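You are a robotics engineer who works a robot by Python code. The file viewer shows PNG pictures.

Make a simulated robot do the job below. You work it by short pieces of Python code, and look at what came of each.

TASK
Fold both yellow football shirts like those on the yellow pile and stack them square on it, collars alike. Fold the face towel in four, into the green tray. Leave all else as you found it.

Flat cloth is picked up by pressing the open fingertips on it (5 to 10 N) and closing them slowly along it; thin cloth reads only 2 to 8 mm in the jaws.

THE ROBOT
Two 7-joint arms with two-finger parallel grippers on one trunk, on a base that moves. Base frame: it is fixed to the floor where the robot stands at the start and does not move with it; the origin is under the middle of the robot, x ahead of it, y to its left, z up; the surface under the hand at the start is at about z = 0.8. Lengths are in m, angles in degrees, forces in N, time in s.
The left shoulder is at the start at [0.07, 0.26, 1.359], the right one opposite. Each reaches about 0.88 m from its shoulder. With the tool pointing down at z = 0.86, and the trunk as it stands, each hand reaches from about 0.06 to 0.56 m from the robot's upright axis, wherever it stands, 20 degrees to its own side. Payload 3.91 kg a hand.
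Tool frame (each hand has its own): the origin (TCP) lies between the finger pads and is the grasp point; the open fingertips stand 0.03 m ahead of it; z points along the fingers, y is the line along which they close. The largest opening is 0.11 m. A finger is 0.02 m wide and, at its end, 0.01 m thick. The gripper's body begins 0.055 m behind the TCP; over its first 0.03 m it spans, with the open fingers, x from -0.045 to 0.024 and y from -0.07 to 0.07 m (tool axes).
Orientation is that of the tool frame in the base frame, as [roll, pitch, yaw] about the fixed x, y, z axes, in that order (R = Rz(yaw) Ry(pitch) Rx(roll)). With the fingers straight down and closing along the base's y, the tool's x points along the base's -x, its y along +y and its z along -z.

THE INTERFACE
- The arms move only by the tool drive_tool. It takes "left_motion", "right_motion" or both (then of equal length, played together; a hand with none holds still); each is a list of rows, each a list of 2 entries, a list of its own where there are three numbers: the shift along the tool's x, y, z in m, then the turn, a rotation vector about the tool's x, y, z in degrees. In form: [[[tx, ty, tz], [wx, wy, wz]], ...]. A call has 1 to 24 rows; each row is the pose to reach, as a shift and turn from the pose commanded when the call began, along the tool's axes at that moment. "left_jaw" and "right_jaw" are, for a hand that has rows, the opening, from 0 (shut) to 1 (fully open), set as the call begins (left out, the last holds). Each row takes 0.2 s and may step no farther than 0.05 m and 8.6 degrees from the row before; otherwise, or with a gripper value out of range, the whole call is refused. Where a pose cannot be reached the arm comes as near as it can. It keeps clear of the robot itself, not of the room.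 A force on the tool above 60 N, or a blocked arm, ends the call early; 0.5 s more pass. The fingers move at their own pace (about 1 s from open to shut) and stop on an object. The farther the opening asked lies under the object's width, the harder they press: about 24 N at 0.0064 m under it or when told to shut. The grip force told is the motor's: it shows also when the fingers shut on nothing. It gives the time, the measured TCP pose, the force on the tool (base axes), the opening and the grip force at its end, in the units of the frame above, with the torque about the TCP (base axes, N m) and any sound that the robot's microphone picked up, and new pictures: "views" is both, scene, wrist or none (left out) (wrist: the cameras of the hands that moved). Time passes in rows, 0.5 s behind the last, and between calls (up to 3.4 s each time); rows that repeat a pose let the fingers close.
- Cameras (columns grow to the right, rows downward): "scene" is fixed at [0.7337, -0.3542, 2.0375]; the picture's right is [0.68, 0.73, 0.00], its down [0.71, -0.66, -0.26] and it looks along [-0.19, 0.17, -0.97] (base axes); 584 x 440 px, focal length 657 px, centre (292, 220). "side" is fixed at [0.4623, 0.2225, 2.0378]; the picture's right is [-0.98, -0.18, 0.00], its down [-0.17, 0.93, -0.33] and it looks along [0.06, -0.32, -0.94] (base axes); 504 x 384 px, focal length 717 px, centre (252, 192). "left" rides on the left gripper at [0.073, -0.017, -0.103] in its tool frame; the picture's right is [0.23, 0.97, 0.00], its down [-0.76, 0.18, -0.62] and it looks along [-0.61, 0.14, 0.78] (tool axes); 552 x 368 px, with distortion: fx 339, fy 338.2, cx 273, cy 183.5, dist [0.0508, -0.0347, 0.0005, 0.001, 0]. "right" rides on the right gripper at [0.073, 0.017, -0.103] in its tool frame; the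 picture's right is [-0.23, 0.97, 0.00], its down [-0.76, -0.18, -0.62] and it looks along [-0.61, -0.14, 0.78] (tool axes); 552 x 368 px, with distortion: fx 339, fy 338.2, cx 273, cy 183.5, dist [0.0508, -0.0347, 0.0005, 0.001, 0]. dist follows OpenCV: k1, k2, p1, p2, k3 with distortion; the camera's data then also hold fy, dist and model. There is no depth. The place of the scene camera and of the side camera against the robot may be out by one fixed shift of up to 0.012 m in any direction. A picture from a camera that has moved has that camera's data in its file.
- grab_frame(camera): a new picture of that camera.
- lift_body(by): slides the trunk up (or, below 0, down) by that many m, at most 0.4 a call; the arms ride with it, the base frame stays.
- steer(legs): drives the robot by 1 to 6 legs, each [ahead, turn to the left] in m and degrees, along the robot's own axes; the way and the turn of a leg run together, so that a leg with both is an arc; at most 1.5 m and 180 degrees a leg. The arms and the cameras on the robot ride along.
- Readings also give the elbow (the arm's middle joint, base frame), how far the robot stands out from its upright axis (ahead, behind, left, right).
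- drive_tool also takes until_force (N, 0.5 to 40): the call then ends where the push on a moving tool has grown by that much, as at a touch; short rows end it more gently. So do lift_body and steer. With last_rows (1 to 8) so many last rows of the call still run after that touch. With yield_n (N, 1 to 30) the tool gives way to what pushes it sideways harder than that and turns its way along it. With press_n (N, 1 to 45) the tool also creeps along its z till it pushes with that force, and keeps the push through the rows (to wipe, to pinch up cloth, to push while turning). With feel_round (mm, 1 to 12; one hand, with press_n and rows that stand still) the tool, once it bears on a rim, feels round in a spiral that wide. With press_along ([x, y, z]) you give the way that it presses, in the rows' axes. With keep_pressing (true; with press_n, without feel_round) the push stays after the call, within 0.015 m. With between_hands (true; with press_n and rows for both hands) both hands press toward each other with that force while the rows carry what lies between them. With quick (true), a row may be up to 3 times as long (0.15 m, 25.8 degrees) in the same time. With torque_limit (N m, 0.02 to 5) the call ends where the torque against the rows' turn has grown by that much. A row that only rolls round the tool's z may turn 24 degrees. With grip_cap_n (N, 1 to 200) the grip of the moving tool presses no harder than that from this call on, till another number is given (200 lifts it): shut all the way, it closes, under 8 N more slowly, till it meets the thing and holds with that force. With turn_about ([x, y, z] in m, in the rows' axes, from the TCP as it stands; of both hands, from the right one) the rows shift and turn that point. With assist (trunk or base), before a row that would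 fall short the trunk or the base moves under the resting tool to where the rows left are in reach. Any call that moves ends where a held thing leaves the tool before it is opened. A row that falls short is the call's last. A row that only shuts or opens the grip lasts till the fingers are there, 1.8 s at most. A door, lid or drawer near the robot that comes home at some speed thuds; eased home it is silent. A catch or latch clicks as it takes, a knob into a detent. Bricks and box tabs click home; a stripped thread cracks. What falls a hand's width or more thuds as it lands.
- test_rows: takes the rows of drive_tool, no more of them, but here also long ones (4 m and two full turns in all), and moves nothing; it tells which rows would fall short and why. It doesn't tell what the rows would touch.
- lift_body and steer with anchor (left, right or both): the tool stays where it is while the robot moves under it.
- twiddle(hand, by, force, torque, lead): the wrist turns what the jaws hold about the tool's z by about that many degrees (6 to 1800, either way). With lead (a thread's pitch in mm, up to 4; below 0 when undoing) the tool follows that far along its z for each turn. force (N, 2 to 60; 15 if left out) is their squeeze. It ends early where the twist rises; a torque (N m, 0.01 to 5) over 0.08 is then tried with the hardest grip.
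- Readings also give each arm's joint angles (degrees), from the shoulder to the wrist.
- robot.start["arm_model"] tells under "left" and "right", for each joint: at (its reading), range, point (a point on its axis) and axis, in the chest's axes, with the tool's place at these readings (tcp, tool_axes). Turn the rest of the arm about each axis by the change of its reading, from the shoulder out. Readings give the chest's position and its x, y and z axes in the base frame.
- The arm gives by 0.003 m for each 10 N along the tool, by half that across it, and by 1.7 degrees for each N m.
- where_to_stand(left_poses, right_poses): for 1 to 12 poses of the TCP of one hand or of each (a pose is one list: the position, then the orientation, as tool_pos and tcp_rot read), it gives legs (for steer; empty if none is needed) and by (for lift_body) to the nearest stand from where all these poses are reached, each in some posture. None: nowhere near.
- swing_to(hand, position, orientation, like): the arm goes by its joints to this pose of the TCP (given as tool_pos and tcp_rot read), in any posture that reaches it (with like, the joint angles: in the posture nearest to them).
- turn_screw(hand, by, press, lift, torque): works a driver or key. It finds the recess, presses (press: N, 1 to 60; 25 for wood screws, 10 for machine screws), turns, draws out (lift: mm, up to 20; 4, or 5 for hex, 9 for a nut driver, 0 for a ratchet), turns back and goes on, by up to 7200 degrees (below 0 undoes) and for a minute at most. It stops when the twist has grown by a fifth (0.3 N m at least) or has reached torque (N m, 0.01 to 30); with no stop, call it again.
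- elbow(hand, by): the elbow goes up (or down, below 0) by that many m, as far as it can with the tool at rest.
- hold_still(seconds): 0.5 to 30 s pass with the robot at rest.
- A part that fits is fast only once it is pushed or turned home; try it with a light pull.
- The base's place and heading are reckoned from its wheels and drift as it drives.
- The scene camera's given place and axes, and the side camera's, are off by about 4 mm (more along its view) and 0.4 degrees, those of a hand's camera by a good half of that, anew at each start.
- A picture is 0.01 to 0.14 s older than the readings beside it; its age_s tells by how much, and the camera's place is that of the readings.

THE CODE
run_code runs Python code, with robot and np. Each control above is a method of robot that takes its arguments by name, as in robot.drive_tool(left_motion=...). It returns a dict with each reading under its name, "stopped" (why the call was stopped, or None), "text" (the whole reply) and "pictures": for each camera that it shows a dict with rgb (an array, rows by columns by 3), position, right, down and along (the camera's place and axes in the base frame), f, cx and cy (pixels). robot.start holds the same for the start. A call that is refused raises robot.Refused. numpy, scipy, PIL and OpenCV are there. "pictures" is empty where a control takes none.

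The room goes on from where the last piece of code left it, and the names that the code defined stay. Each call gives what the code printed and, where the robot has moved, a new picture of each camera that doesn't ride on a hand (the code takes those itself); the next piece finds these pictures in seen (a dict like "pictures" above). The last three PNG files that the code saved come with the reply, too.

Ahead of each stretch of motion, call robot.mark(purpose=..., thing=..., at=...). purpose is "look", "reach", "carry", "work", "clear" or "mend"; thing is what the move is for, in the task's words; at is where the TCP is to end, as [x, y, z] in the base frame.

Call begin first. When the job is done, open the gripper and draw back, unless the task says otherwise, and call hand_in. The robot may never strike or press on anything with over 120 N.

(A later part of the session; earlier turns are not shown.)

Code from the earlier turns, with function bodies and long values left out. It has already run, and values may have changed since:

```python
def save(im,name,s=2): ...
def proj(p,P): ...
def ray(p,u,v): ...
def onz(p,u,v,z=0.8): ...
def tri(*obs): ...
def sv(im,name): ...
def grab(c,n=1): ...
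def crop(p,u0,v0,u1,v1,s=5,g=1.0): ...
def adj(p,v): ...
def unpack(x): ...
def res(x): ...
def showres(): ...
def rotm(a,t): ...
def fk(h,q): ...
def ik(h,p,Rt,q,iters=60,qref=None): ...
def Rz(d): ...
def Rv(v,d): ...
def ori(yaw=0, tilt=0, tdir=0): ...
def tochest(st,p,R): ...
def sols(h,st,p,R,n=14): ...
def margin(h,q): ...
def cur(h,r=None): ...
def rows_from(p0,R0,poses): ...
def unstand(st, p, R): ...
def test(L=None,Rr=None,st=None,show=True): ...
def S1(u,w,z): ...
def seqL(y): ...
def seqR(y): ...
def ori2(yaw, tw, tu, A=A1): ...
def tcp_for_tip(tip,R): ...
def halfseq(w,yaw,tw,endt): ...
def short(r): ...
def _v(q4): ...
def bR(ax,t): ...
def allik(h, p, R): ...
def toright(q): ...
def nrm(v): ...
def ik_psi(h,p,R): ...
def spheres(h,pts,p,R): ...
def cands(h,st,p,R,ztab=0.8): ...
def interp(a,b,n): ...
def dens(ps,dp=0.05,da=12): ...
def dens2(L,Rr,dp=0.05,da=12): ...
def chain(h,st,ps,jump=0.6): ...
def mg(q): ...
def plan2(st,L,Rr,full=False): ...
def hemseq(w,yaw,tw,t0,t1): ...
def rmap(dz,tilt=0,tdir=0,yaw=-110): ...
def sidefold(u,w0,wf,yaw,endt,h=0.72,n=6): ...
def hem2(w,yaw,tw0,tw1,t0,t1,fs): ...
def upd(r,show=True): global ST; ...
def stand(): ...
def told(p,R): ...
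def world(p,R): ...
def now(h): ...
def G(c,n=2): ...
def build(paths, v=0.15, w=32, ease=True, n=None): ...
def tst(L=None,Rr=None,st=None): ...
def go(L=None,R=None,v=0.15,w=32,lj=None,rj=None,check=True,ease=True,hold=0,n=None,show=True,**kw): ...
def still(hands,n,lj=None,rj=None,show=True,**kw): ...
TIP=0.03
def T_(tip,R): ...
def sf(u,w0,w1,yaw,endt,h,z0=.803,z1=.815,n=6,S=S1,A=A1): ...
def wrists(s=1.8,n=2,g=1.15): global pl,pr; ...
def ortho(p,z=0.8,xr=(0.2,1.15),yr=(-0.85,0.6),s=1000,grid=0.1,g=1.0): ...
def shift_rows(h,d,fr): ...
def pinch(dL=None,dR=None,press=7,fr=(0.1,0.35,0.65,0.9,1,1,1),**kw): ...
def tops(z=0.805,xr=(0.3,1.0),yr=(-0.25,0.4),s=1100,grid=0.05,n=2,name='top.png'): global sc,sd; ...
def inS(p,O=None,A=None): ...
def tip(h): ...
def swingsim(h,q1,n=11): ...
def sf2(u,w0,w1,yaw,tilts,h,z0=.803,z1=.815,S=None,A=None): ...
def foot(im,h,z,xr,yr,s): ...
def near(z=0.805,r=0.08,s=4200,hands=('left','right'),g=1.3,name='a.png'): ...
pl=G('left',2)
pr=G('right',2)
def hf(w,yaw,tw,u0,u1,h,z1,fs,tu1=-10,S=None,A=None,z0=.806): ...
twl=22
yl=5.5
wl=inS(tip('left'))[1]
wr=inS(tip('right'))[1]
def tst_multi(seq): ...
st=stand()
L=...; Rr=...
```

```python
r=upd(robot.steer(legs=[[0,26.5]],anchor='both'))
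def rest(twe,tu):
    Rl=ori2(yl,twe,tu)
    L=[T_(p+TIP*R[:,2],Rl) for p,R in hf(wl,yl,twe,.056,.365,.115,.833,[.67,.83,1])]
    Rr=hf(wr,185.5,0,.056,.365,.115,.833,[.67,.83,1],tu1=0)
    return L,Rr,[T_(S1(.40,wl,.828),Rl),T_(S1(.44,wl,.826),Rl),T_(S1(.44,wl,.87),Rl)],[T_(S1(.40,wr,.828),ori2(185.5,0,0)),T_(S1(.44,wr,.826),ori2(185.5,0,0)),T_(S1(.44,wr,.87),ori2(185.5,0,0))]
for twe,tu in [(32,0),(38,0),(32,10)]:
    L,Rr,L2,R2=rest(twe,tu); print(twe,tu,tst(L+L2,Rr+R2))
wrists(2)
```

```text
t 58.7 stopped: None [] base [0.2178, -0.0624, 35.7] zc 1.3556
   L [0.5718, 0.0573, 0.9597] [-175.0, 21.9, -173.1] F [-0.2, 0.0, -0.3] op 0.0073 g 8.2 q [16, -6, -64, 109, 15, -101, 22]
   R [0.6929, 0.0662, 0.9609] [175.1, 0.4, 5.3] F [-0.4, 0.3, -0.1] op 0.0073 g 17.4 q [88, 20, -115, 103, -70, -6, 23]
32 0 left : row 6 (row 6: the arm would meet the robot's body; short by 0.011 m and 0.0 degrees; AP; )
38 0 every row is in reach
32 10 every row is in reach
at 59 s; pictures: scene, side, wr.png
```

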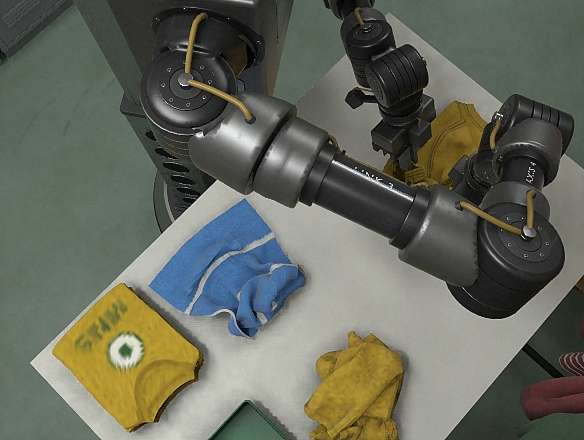

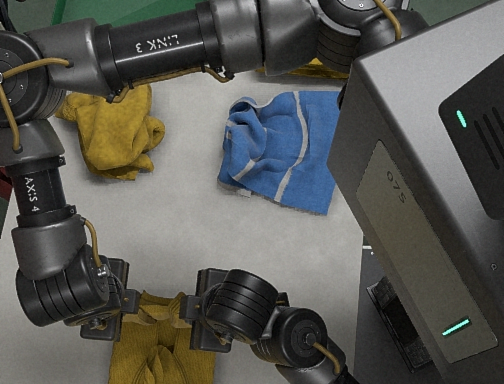

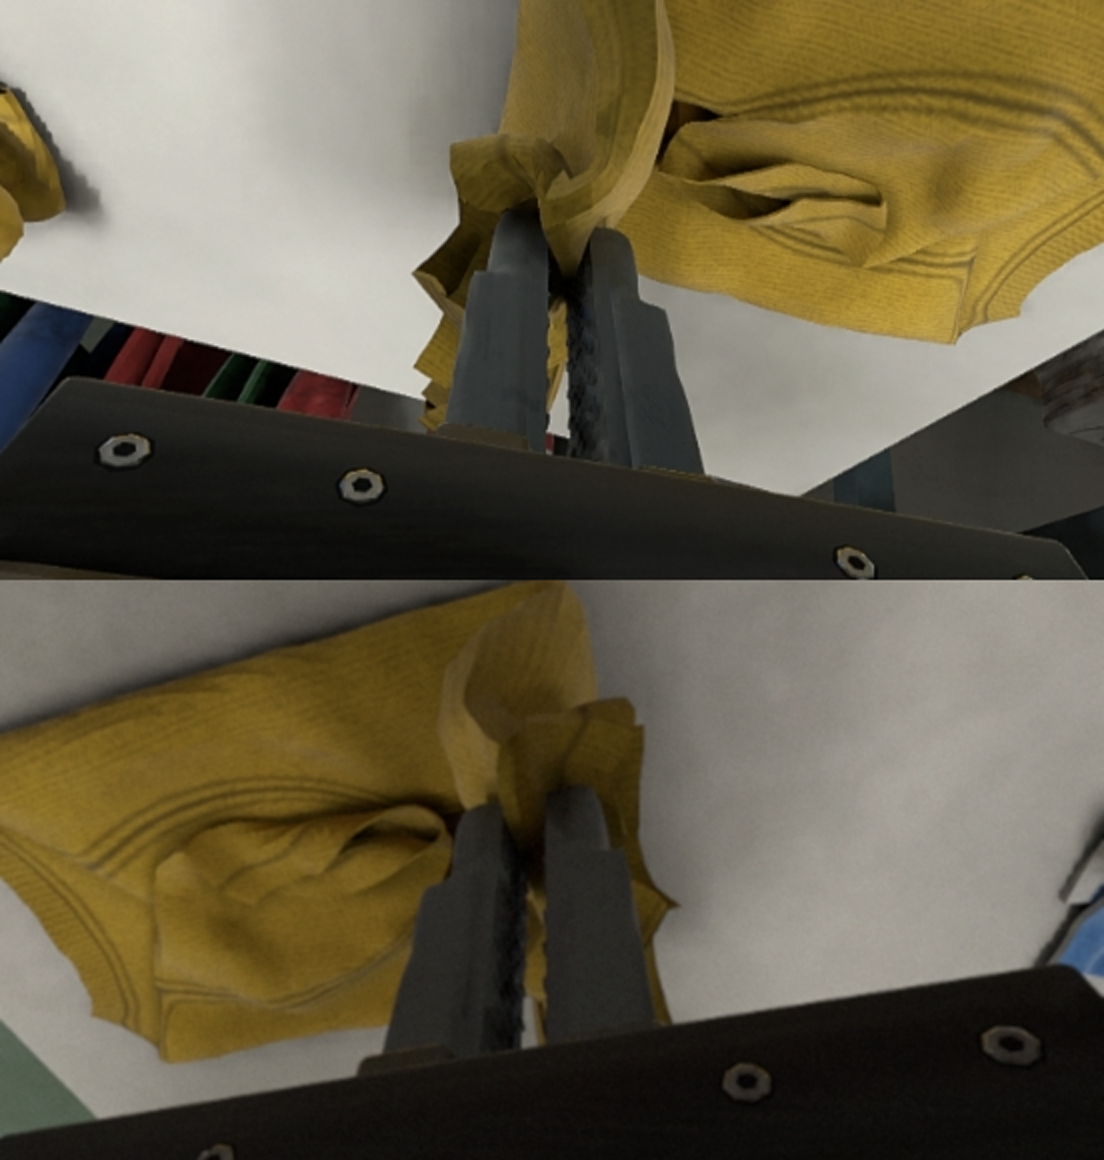

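```python
L,Rr,L2,R2=rest(36,0)
print(tst(L+L2,Rr+R2))
r=go(L,Rr,v=0.12)
wrists(2); tops()
```

```text
every row is in reach
t 61.4 stopped: None ["left joints allow a turn about the tool's z of: [310.0, -50.0]", "right joints allow a turn about the tool's z of: [190.0, -200.0]"] base [0.2178, -0.0624, 35.7] zc 1.3556
   L [0.5516, 0.2096, 0.8575] [-178.9, 36.0, -174.7] F [0.0, -0.6, 0.0] op 0.0073 g 8.1 q [0, 6, -39, 106, -1, -66, 11]
   R [0.6795, 0.2203, 0.8629] [-179.9, 0.0, 5.1] F [-0.3, 0.0, 0.4] op 0.0073 g 17.2 q [75, -3, -117, 60, -60, 0, 7]
at 62 s; pictures: scene, side, wr.png, top.png
```

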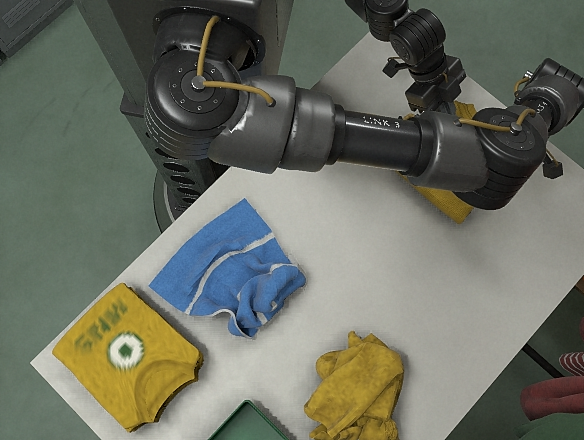

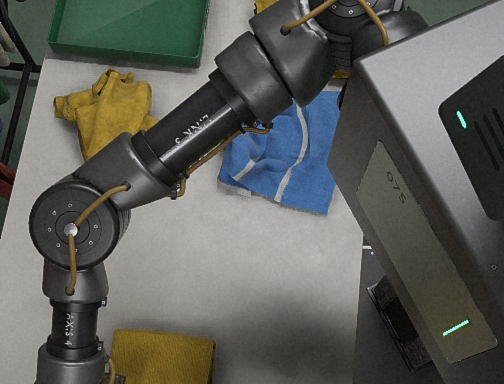

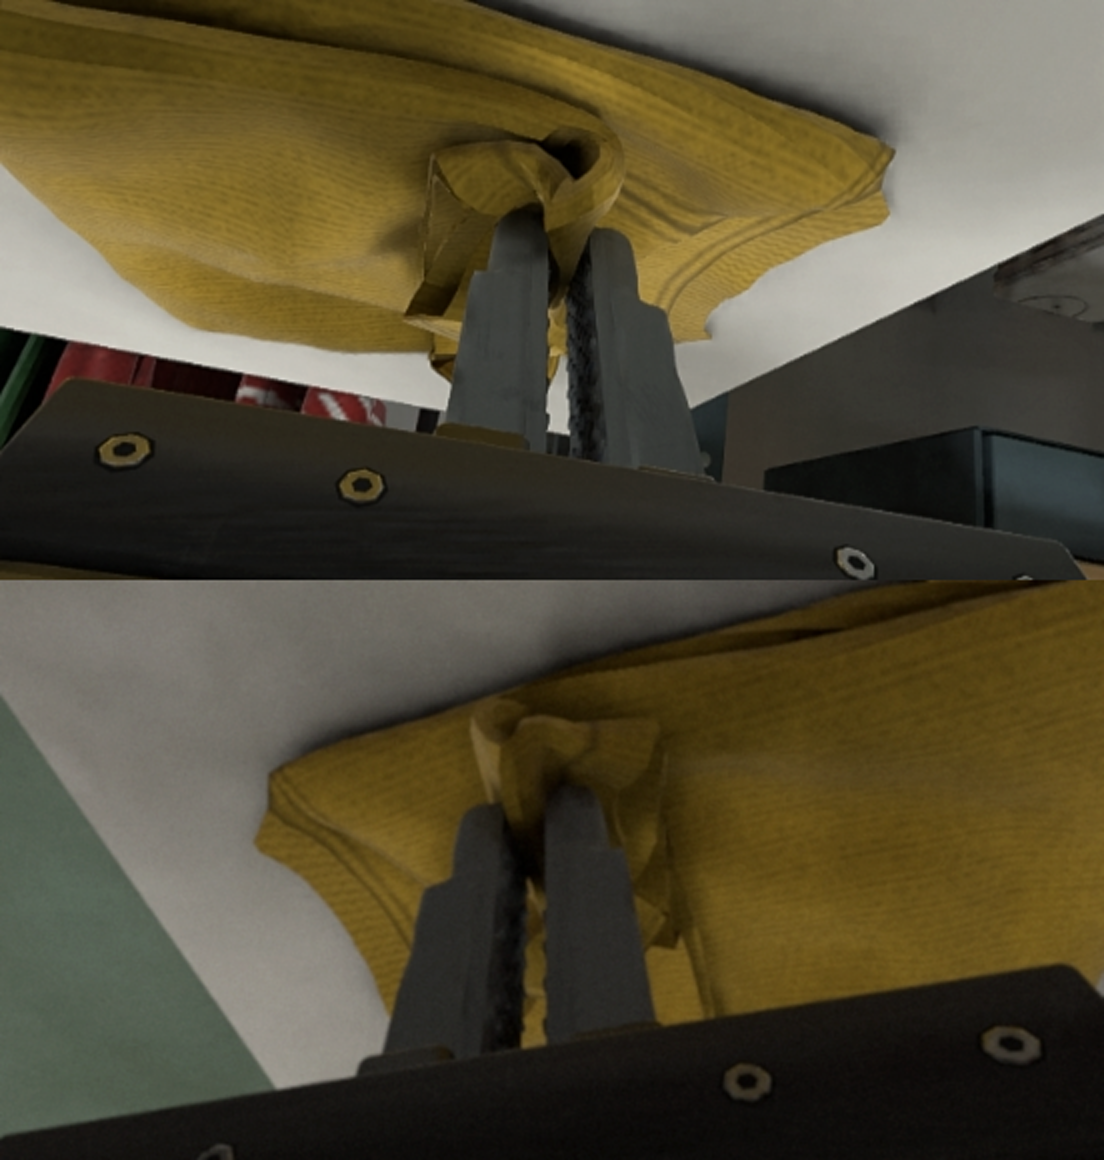

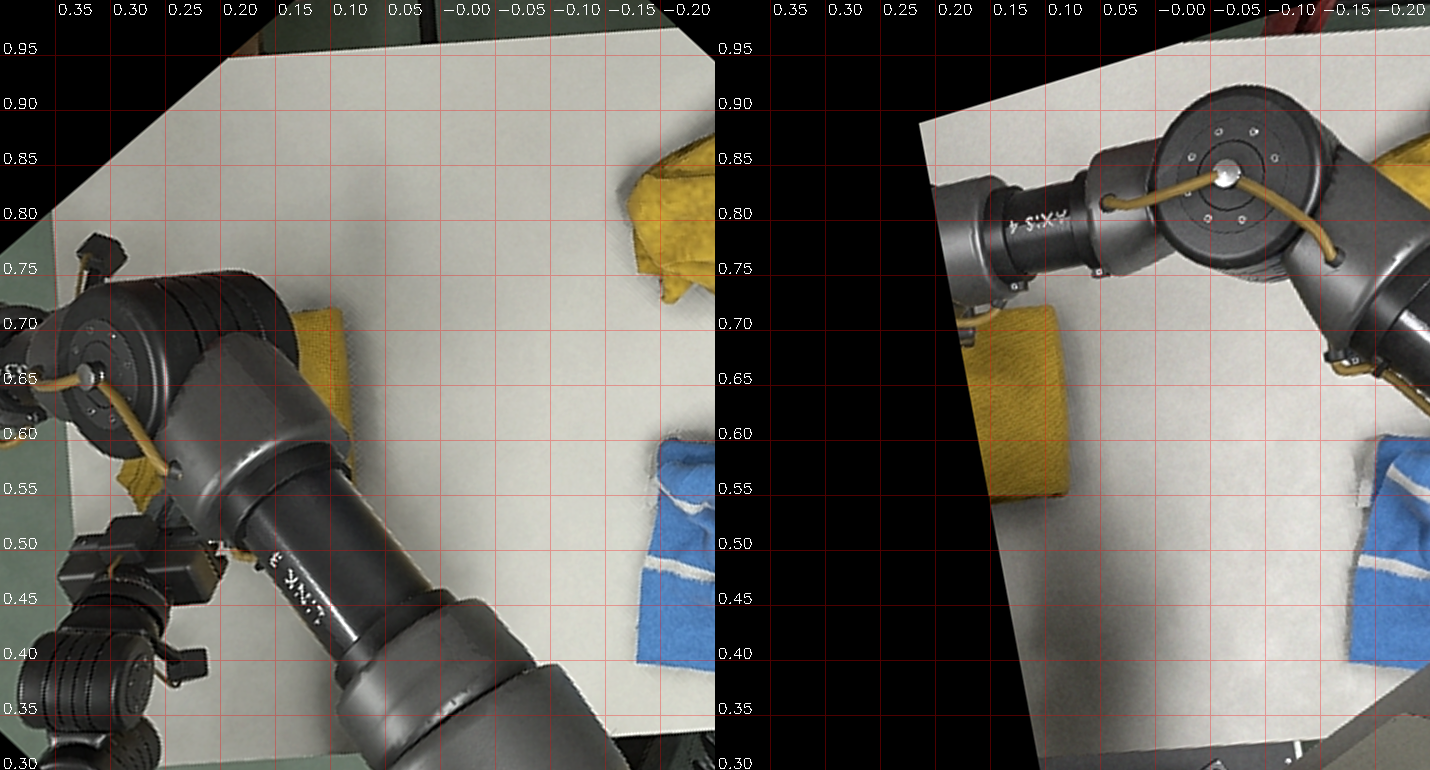

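```python
Rl=ori2(yl,36,0); Rq=ori2(185.5,0,0)
robot.mark(purpose='clear',thing='flat yellow shirt: hem',at=[float(a) for a in S1(.45,0,.9)])
L=[T_(S1(.368,wl,.829),Rl),T_(S1(.39,wl,.826),Rl),T_(S1(.42,wl,.823),Rl),T_(S1(.452,wl,.822),Rl),T_(S1(.455,wl-.01,.865),Rl)]
Rr=[T_(S1(.368,wr,.825),Rq),T_(S1(.39,wr,.822),Rq),T_(S1(.42,wr,.819),Rq),T_(S1(.452,wr,.818),Rq),T_(S1(.45,wr,.865),Rq)]
r=go(L,Rr,v=0.07,lj=0.15,rj=0.15)
wrists(2); near(z=0.82,r=0.13,s=2600)
```

```text
t 65.8 stopped: None ["left joints allow a turn about the tool's z of: [300.0, -30.0]", "right joints allow a turn about the tool's z of: [100.0, -120.0]"] base [0.2178, -0.0624, 35.7] zc 1.3563
   L [0.5335, 0.2982, 0.8891] [-178.9, 35.9, -174.8] F [0.0, -0.5, -0.6] op 0.0162 g 0.0 q [0, 0, -6, 109, -48, -70, 26]
   R [0.6723, 0.3047, 0.8944] [179.9, 0.0, 4.8] F [-0.3, 0.3, 0.3] op 0.0162 g 0.0 q [58, -17, -36, 21, -63, -65, -55]
at 66 s; pictures: scene, side, wr.png, a.png
```

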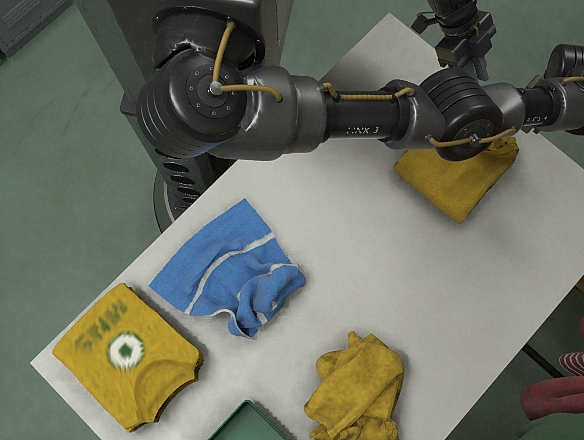

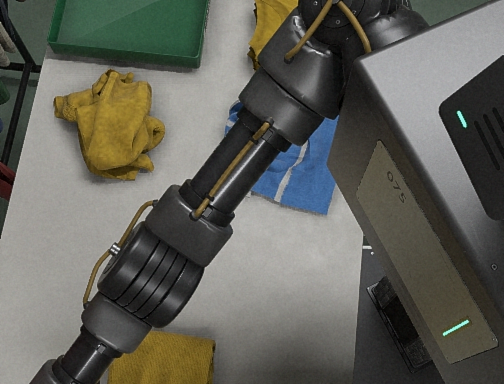

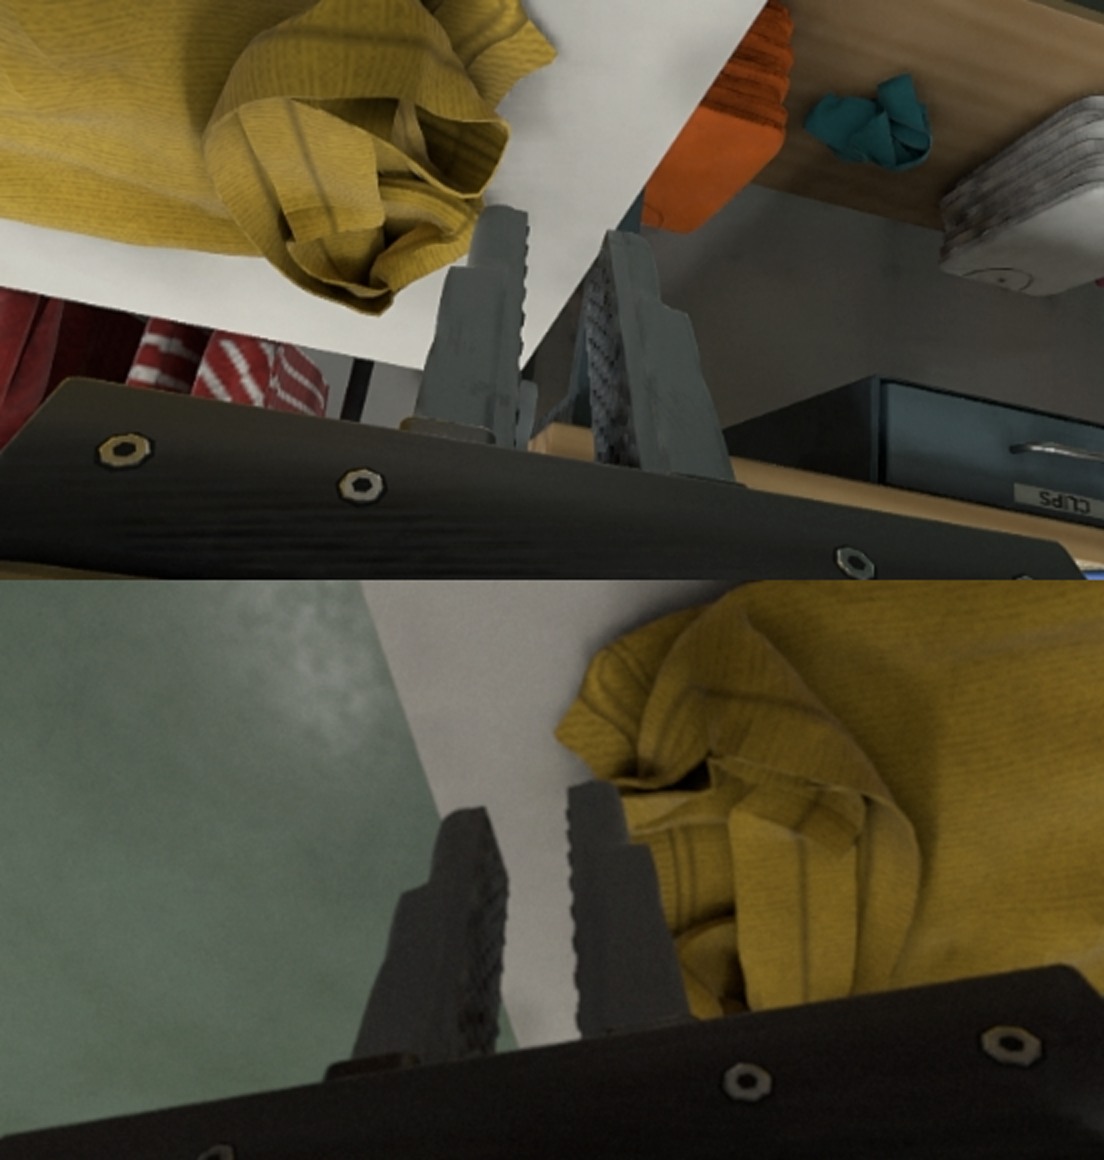

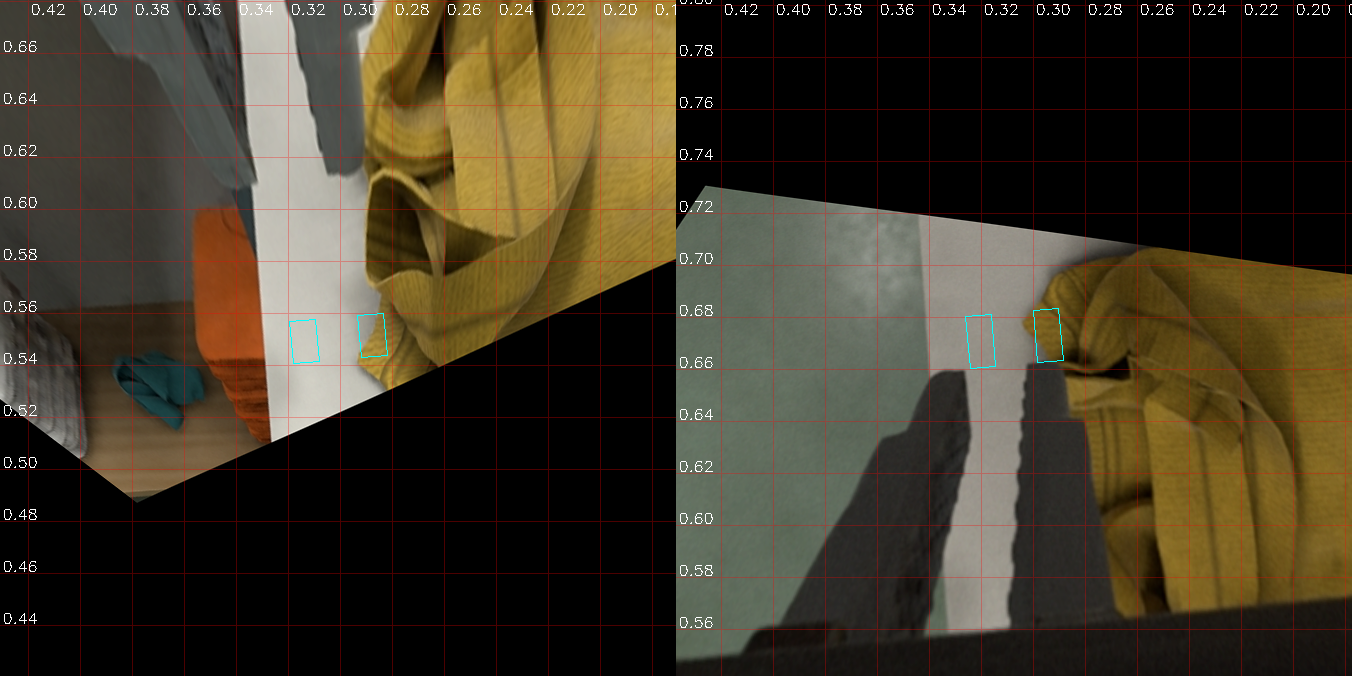

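```python
L=[T_([.535,.29,.872],ori2(-15,28,0)),T_([.57,.235,.875],ori2(-50,15,0)),T_([.622,.175,.872],ori2(-84.5,0,0))]
Rr=[T_([.70,.17,.90],ori2(170,8,0)),T_([.68,.02,.92],ori2(160,5,0)),T_([.62,-.06,.92],ori2(150,0,0))]
print(tst(L,Rr))
robot.mark(purpose='mend',thing='flat yellow shirt: smooth the turned-back hem',at=[0.622,0.175,0.90])
r=go(L,Rr,v=0.2,w=38,lj=0.45,rj=0.42)
wrists(2); tops(z=0.825,xr=(0.45,0.8),yr=(0.0,0.36),s=2000)
```

```text
every row is in reach
t 71.8 stopped: None ["left joints allow a turn about the tool's z of: [240.0, -130.0]", "right joints allow a turn about the tool's z of: [90.0, -240.0]"] base [0.2178, -0.0624, 35.7] zc 1.3549
   L [0.622, 0.1723, 0.9018] [179.8, 0.0, 95.2] F [0.1, -0.3, -0.1] op 0.0492 g 0.0 q [74, -9, -106, 70, -72, -11, 49]
   R [0.617, -0.0625, 0.9504] [-179.9, -0.2, -30.5] F [-0.3, 0.6, -0.2] op 0.0462 g 0.0 q [81, 33, -117, 134, -71, -28, 75]
at 72 s; pictures: scene, side, wr.png, top.png
```

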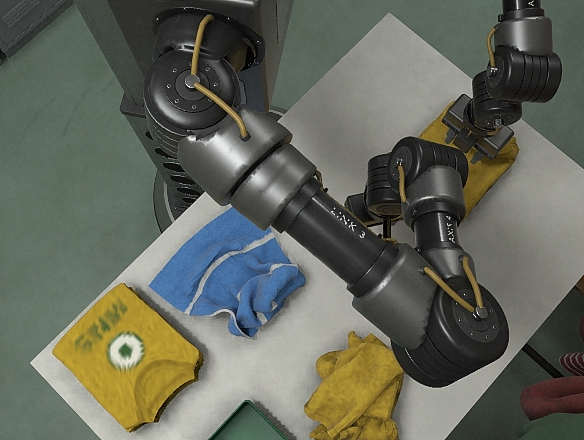

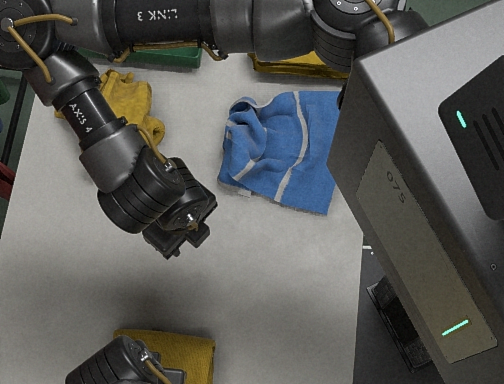

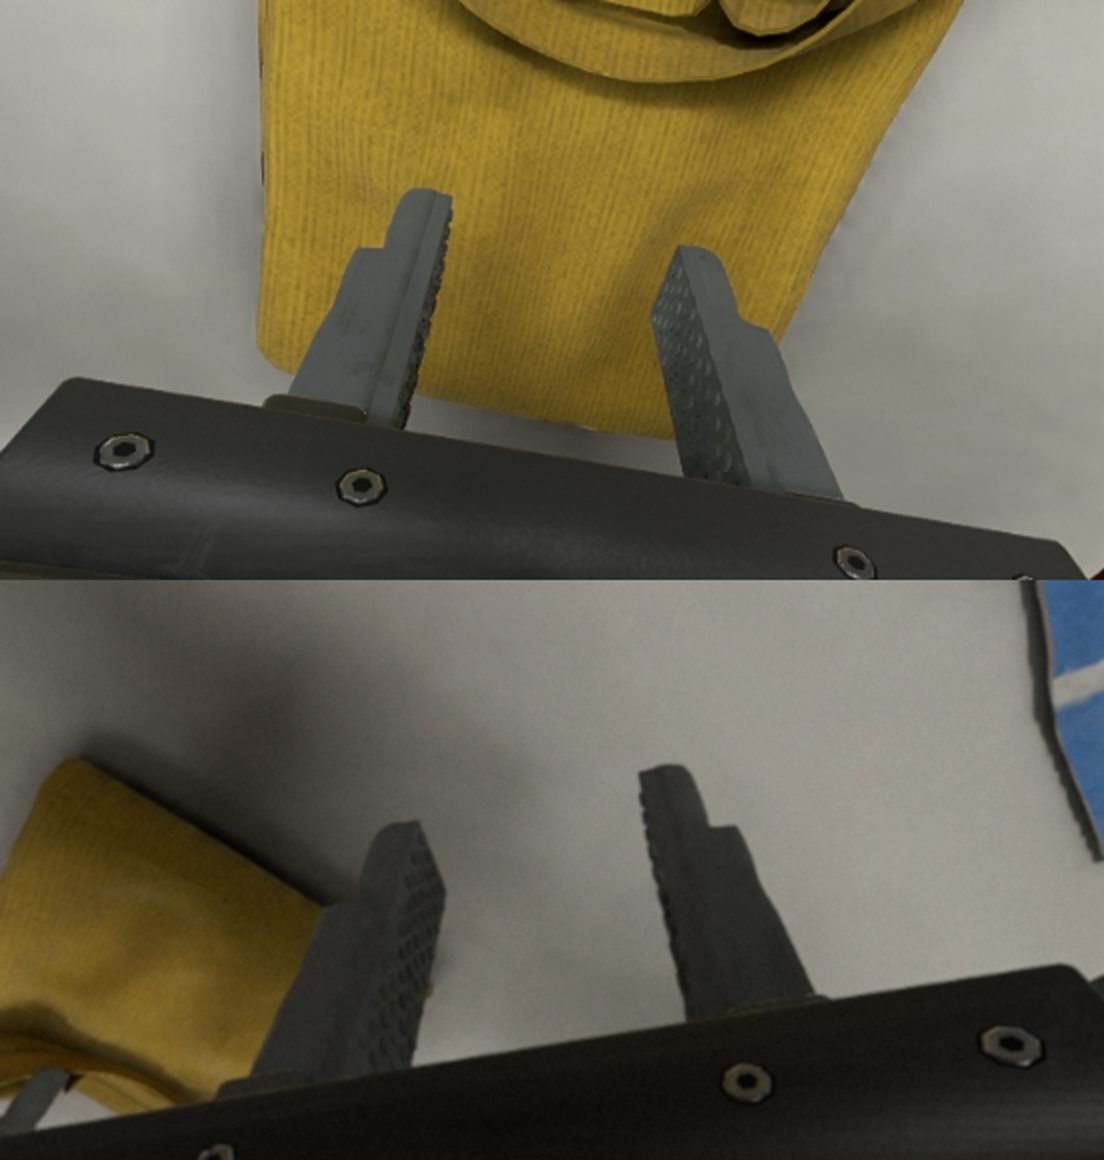

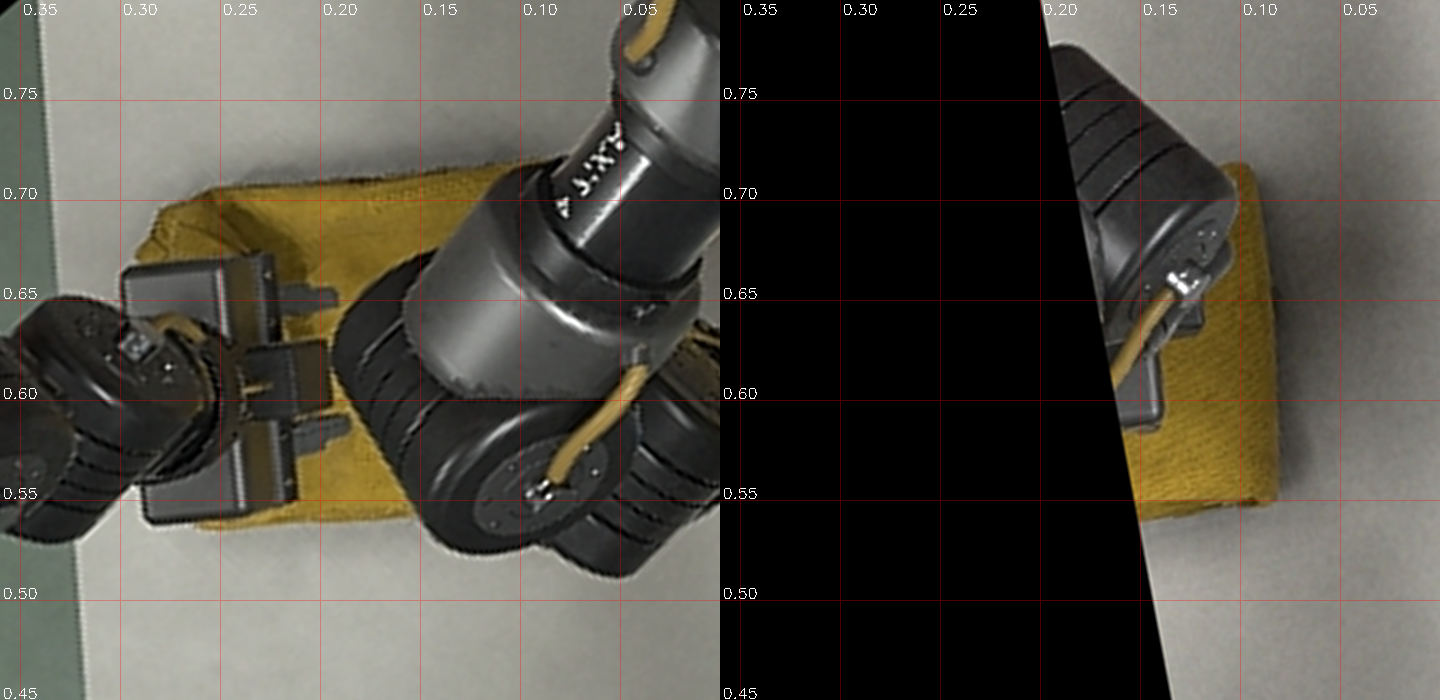

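```python
print([onz(pl,650/2,80/2,z).round(3) for z in (.83,.84,.85,.86)],[onz(pr,60/2,465/2,z).round(3) for z in (.83,.84,.85,.86)])
Rq=ori2(-84.5,0,0)
L=[T_([.625,.180,.842],Rq),T_([.623,.205,.836],Rq),T_([.620,.24,.830],Rq),T_([.617,.27,.824],Rq),T_([.614,.305,.821],Rq),T_([.60,.30,.885],Rq)]
r=go(L,None,v=0.08)
wrists(2); tops(z=0.825,xr=(0.45,0.8),yr=(0.0,0.36),s=2000)
```

```text
[array([0.639, 0.207, 0.83 ]), array([0.637, 0.209, 0.84 ]), array([0.634, 0.211, 0.85 ]), array([0.632, 0.213, 0.86 ])] [array([0.657, 0.216, 0.83 ]), array([0.658, 0.202, 0.84 ]), array([0.659, 0.187, 0.85 ]), array([0.659, 0.172, 0.86 ])]
t 75.4 stopped: None ["left joints allow a turn about the tool's z of: [230.0, -140.0]"] base [0.2178, -0.0624, 35.7] zc 1.3551
   L [0.6001, 0.2986, 0.9154] [179.9, -0.2, 95.1] F [0.2, 0.0, -0.4] op 0.0492 g 0.1 q [78, 6, -107, 76, -70, -8, 40]
   R [0.6171, -0.0623, 0.9504] [-179.9, -0.2, -30.5] F [-0.3, 0.4, 0.1] op 0.0462 g 0.1 q [81, 33, -117, 134, -71, -27, 74]
at 75 s; pictures: scene, side, wr.png, top.png
```

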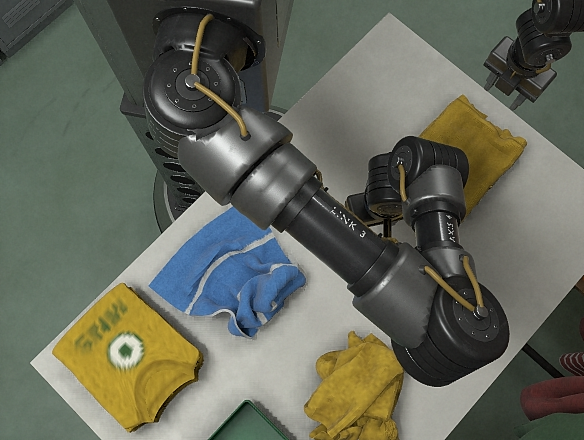

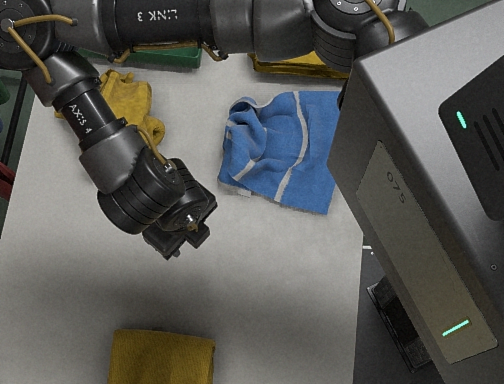

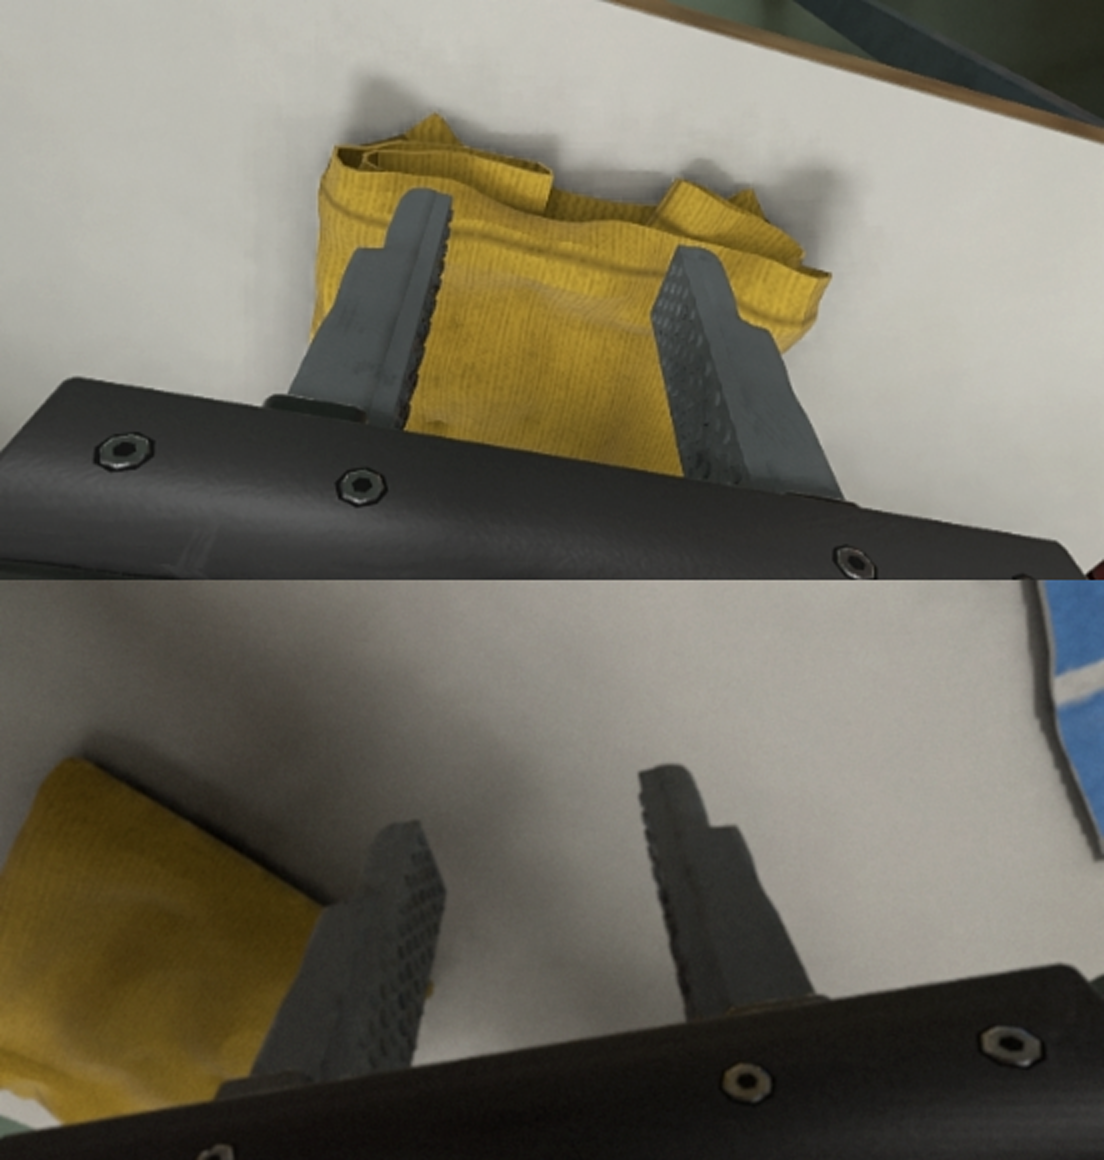

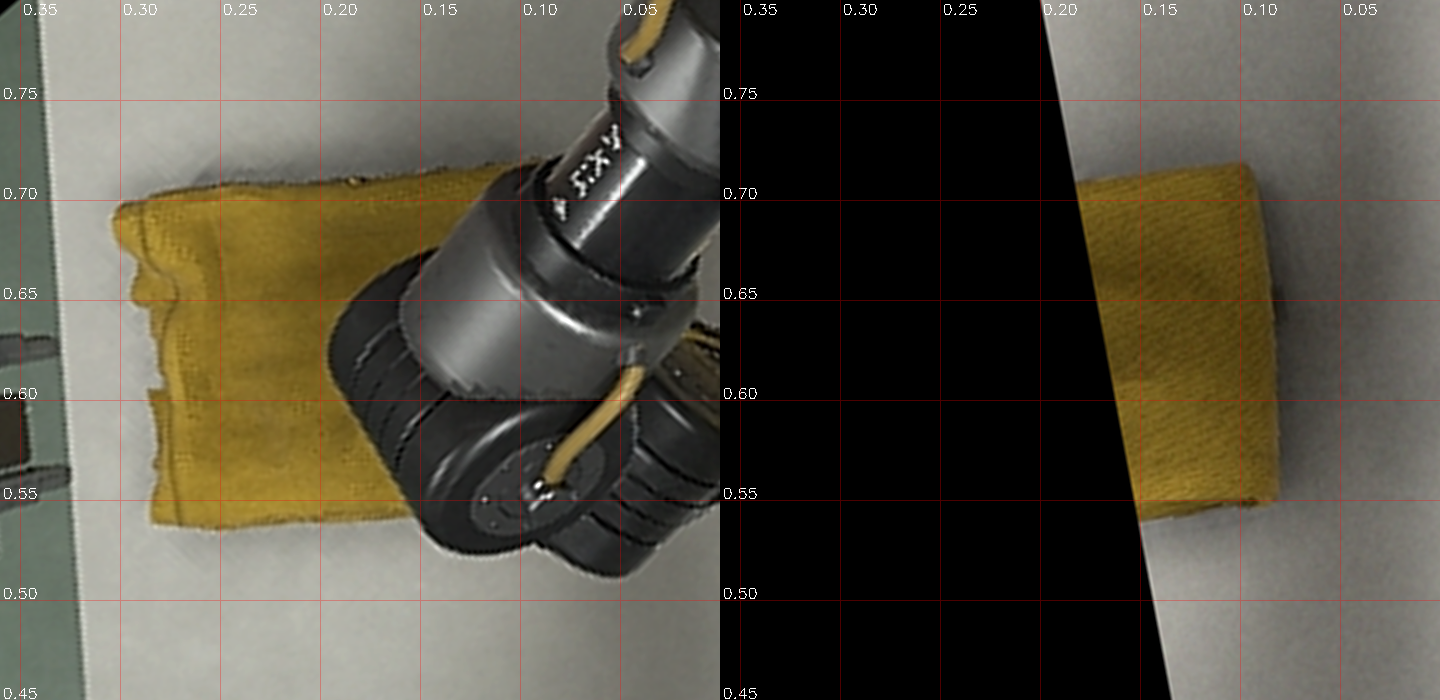

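```python
def frame(O,A):
    a=np.radians(A); O=np.array(O,float)
    return lambda u,w,z: np.array([O[0]-np.sin(a)*u+np.cos(a)*w,O[1]+np.cos(a)*u+np.sin(a)*w,z])
FE=frame([0.633,0.086],5)
AP=94.7; PF=frame([0.377,-0.541],AP)      # on the pile: u runs toward the robot, w to the left
print(PF(-0.22,0,0),PF(0,0.06,0))
def pair(Fr,A,u,z,tu,twl,twr,hw=0.059):
    return T_(Fr(u,hw,z),ori2(A+180,twl,tu,A)),T_(Fr(u,-hw,z),ori2(A,twr,tu,A))
def unzip(ps): return [a for a,b in ps],[b for a,b in ps]
st=stand()
print('pick')
for hd in [-5,3,10,18]:
    for tu,twl,twr in [(20,0,22),(12,0,22),(20,-8,14)]:
        ps=[pair(FE,5,.01,.85,tu,twl,twr),pair(FE,5,.01,.81,tu,twl,twr),pair(frame([.633,.10],15),15,0,.93,10,twl,twr),pair(frame([.66,.08],45),45,0,1.04,-5,-8,14),pair(frame([.70,.02],90),90,0,1.09,-25,-12,12)]
        print(hd,tu,twl,twr,plan2((st[0],st[1],hd,st[3]),*unzip(ps)))
print('lay')
def layseq(zp): return [pair(PF,AP,u,zp+dz,tu,-12,12) for u,dz,tu in [(-.25,.245,-25),(-.22,.20,-25),(-.13,.125,-32),(-.05,.06,-42),(-.012,.02,-52),(.05,.03,-52)]]
for s in [(0.217,-0.063,-60),(0.15,-0.15,-50),(0.12,-0.25,-35),(0.10,-0.33,-25),(0.10,-0.42,-12),(0.06,-0.52,0),(0.12,-0.52,0)]:
    print(s,[plan2((*s,zc),*unzip(layseq(.85))) for zc in (1.355,1.42)])
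```

```text
[ 0.5963 -0.523   0.    ] [ 0.3721 -0.4812  0.    ]
pick
-5 20 0 22 ('R', ('break', 6), 13)
-5 12 0 22 ('R', ('break', 6), 13)
-5 20 -8 14 ('R', ('break', 6), 13)
3 20 0 22 ('R', ('noik', 6), 13)
3 12 0 22 ('R', ('noik', 6), 13)
3 20 -8 14 ('R', ('noik', 6), 13)
10 20 0 22 ('R', ('noik', 7), 13)
10 12 0 22 ('R', ('noik', 7), 13)
10 20 -8 14 ('R', ('noik', 7), 13)
18 20 0 22 ('R', ('noik', 8), 13)
18 12 0 22 ('R', ('noik', 8), 13)
18 20 -8 14 ('L', ('break', 3), 13)
lay
(0.217, -0.063, -60) [('L', ('noik', 4), 13), ('L', ('noik', 10), 13)]
(0.15, -0.15, -50) [('L', ('noik', 4), 13), ('L', ('noik', 5), 13)]
(0.12, -0.25, -35) [('L', ('noik', 5), 13), ('L', ('noik', 11), 13)]
(0.1, -0.33, -25) [('L', ('noik', 5), 13), ('L', ('noik', 11), 13)]
(0.1, -0.42, -12) [('L', ('noik', 5), 13), ('L', ('noik', 11), 13)]
(0.06, -0.52, 0) [('L', ('noik', 12), 13), ('ok', np.float64(0.07), 1, 2, 24)]
(0.12, -0.52, 0) [('L', ('noik', 6), 13), ('L', ('noik', 11), 13)]
at 75 s; pictures: none, as the robot has not moved
```

```python
def pairc(x,y,A,z,tu,twl,twr,hw=0.059): return pair(frame([x,y],A),A,0,z,tu,twl,twr,hw)
def stat(st,pr_):
    a=cands('left',st,*pr_[0]); b=cands('right',st,*pr_[1])
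    if len(a[0])==0 or len(b[0])==0: return -1
    d=(np.linalg.norm(a[1][:,None,:,None]-b[1][None,:,None,:],axis=-1)-a[2][:,None]-b[2][None]).min((2,3))
    m=np.minimum(mg(a[0])[:,None],mg(b[0])[None]); m[d<0.025]=-1
    return m.max()
print('side by side, margin by distance (cols .25...75)')
for zt in [0.87,0.98,1.10,1.16]:
    for tu in [0,-25,-50,-75]:
        print(zt,tu,[int(stat((0,0,0,1.355),pairc(x,0,90,zt,tu,-12,12))) for x in np.arange(.25,.76,.05)],[int(stat((0,0,0,1.355),pairc(x,0,90,zt,tu,-30,30))) for x in np.arange(.25,.76,.05)])
print('lay')
for s in [(0.04,-0.57,4.7),(0.0,-0.57,4.7),(-0.05,-0.57,4.7),(0.03,-0.40,-18),(0.06,-0.28,-35),(0.10,-0.18,-48)]:
    print(s,[plan2((*s,zc),*unzip(layseq(.85))) for zc in (1.30,1.355,1.42)])
```

```text
side by side, margin by distance (cols .25...75)
0.87 0 [15, 22, 28, 31, 31, 32, 31, 27, 17, -1, -1] [15, 21, 28, 36, 43, 42, 41, 38, 28, -1, -1]
0.87 -25 [-1, 15, 20, 26, 30, 36, 39, 39, 36, 30, 18] [11, 15, 20, 27, 34, 42, 50, 49, 44, 37, 23]
0.87 -50 [-1, 21, 24, 28, 32, 38, 44, 46, 43, 39, 33] [19, 21, 24, 28, 33, 39, 46, 52, 48, 43, 36]
0.87 -75 [-1, 36, 36, 35, 36, 36, 36, 37, 36, 33, 27] [34, 35, 36, 39, 44, 49, 49, 47, 44, 39, 31]
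0.98 0 [1, 7, 15, 24, 29, 27, 30, 29, 24, 13, -1] [-1, 5, 13, 22, 32, 39, 40, 36, 36, 23, -1]
0.98 -25 [-1, -1, -1, 10, 19, 28, 32, 33, 35, 33, 27] [-1, -1, 3, 10, 18, 28, 37, 46, 47, 43, 35]
0.98 -50 [-1, -1, 4, 9, 15, 22, 29, 37, 46, 43, 39] [-1, -1, 3, 8, 15, 22, 30, 39, 49, 50, 45]
0.98 -75 [-1, 15, 16, 19, 23, 29, 35, 38, 40, 42, 38] [11, 11, 14, 17, 22, 29, 35, 43, 52, 49, 44]
1.1 0 [-1, -1, 8, 17, 27, 29, 28, 26, 24, 10, -1] [-1, -1, 4, 13, 24, 34, 36, 36, 35, 28, 11]
1.1 -25 [-1, -1, -1, 2, 10, 20, 28, 31, 31, 30, 28] [-1, -1, -1, -1, 8, 18, 28, 39, 42, 43, 38]
1.1 -50 [-1, -1, -1, -1, -1, 8, 18, 27, 34, 39, 40] [-1, -1, -1, -1, -1, 8, 18, 28, 38, 49, 49]
1.1 -75 [-1, -1, -1, -1, 4, 10, 18, 26, 36, 44, 45] [-1, -1, -1, -1, 3, 10, 18, 27, 36, 45, 51]
1.16 0 [-1, -1, 7, 17, 27, 30, 28, 26, 21, 6, -1] [-1, -1, 2, 12, 22, 33, 37, 35, 32, 28, 11]
1.16 -25 [-1, -1, -1, -1, 9, 18, 29, 29, 31, 31, 27] [-1, -1, -1, -1, 6, 16, 27, 38, 39, 39, 38]
1.16 -50 [-1, -1, -1, -1, -1, 5, 15, 25, 31, 36, 38] [-1, -1, -1, -1, -1, 5, 14, 25, 35, 46, 49]
1.16 -75 [-1, -1, -1, -1, -1, 4, -1, 21, 30, 39, 46] [-1, -1, -1, -1, -1, 3, 12, 21, 31, 41, 52]
lay
(0.04, -0.57, 4.7) [('L', ('noik', 7), 13), ('L', ('break', 8), 13), ('ok', np.float64(0.07), 1, 28, 28)]
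(0.0, -0.57, 4.7) [('L', ('break', 8), 13), ('ok', np.float64(0.07), 1, 4, 11), ('ok', np.float64(0.07), 1, 32, 32)]
(-0.05, -0.57, 4.7) [('L', ('break', 9), 13), ('ok', np.float64(0.07), 1, 26, 25), ('ok', np.float64(0.07), 1, 33, 34)]
(0.03, -0.4, -18) [('L', ('noik', 7), 13), ('L', ('noik', 11), 13), ('L', ('break', 7), 13)]
(0.06, -0.28, -35) [('L', ('noik', 6), 13), ('L', ('noik', 6), 13), ('L', ('noik', 12), 13)]
(0.1, -0.18, -48) [('L', ('noik', 5), 13), ('L', ('noik', 5), 13), ('L', ('noik', 12), 13)]
at 75 s; pictures: none, as the robot has not moved
```

```python
st=stand()
def liftseq(hd,tu,twl,twr):
    a=np.radians(hd); cx,cy=st[0]+0.56*np.cos(a),st[1]+0.56*np.sin(a)
    return [pair(FE,5,.0,.85,tu,twl,twr),pair(FE,5,.01,.81,tu,twl,twr),pairc(.645,.10,15,.90,8,twl-3,twr-3),pairc(.70,.08,45,1.0,0,-12,14),pairc(cx,cy,90+hd,1.10,-15,-14,14)]
for hd in [0,6,12,18]:
    for tu,twl,twr in [(20,0,22),(12,0,22),(20,-8,14),(12,-8,14)]:
        print(hd,tu,twl,twr,plan2((st[0],st[1],hd,st[3]),*unzip(liftseq(hd,tu,twl,twr))))
for hd in [0,6,12]:
    s2=(st[0],st[1],hd,st[3])
    for tu,twl,twr in [(20,0,22),(20,-6,16)]:
        ps=liftseq(hd,tu,twl,twr)
        # hands as they ride along with the turn
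        def ride(h):
            pc,Rc=tochest(st,*cur(h)); return world(Rz(hd)@pc+[st[0],st[1],st[3]],Rz(hd)@Rc)
        l0,r0=ride('left'),ride('right')
        mid=(interp(l0,(ps[0][0][0]+[0,0,.03],ps[0][0][1]),2)[0],interp(r0,(ps[0][1][0]+[0,0,.03],ps[0][1][1]),2)[0])
        print(hd,tu,twl,twr,l0[0],r0[0],tst_multi([(s2,a,b) for a,b in [mid]+ps]))
```

```text
0 20 0 22 ('R', ('break', 5), 12)
0 12 0 22 ('R', ('break', 5), 12)
0 20 -8 14 ('R', ('break', 5), 12)
0 12 -8 14 ('R', ('break', 5), 12)
6 20 0 22 ('R', ('break', 5), 12)
6 12 0 22 ('R', ('break', 5), 12)
6 20 -8 14 ('R', ('break', 5), 12)
6 12 -8 14 ('R', ('break', 5), 12)
12 20 0 22 ('R', ('noik', 5), 12)
12 12 0 22 ('R', ('noik', 5), 12)
12 20 -8 14 ('R', ('break', 5), 12)
12 12 -8 14 ('R', ('break', 5), 12)
18 20 0 22 ('L', ('break', 3), 13)
18 12 0 22 ('R', ('break', 6), 13)
18 20 -8 14 ('L', ('break', 3), 13)
18 12 -8 14 ('L', ('break', 3), 13)
0 20 0 22 [0.7406 0.0114 0.9154] [ 0.5465 -0.2933  0.9504] right : row 4 (row 4: joint 5, 7 at its end ; short by 0.011 m and 2.0 degrees; AP; )
0 20 -6 16 [0.7406 0.0114 0.9154] [ 0.5465 -0.2933  0.9504] every row is in reach
6 20 0 22 [0.73   0.0653 0.9154] [ 0.5688 -0.258   0.9504] right : row 4, 5 (row 4: joint 5, 7 at its end ; short by 0.033 m and 6.0 degrees; AP; )
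6 20 -6 16 [0.73   0.0653 0.9154] [ 0.5688 -0.258   0.9504] right : row 4, 5 (row 4: joint 5, 7 at its end ; short by 0.029 m and 5.0 degrees; AP; )
12 20 0 22 [0.7138 0.1178 0.9154] [ 0.5872 -0.2206  0.9504] right : row 4, 5, 6 (row 4: the arm would meet the robot's body; short by 0.039 m and 7.0 degrees; AP; )
12 20 -6 16 [0.7138 0.1178 0.9154] [ 0.5872 -0.2206  0.9504] right : row 4, 5 (row 4: joint 5, 7 at its end ; short by 0.047 m and 9.0 degrees; AP; )
at 75 s; pictures: scene, side
```

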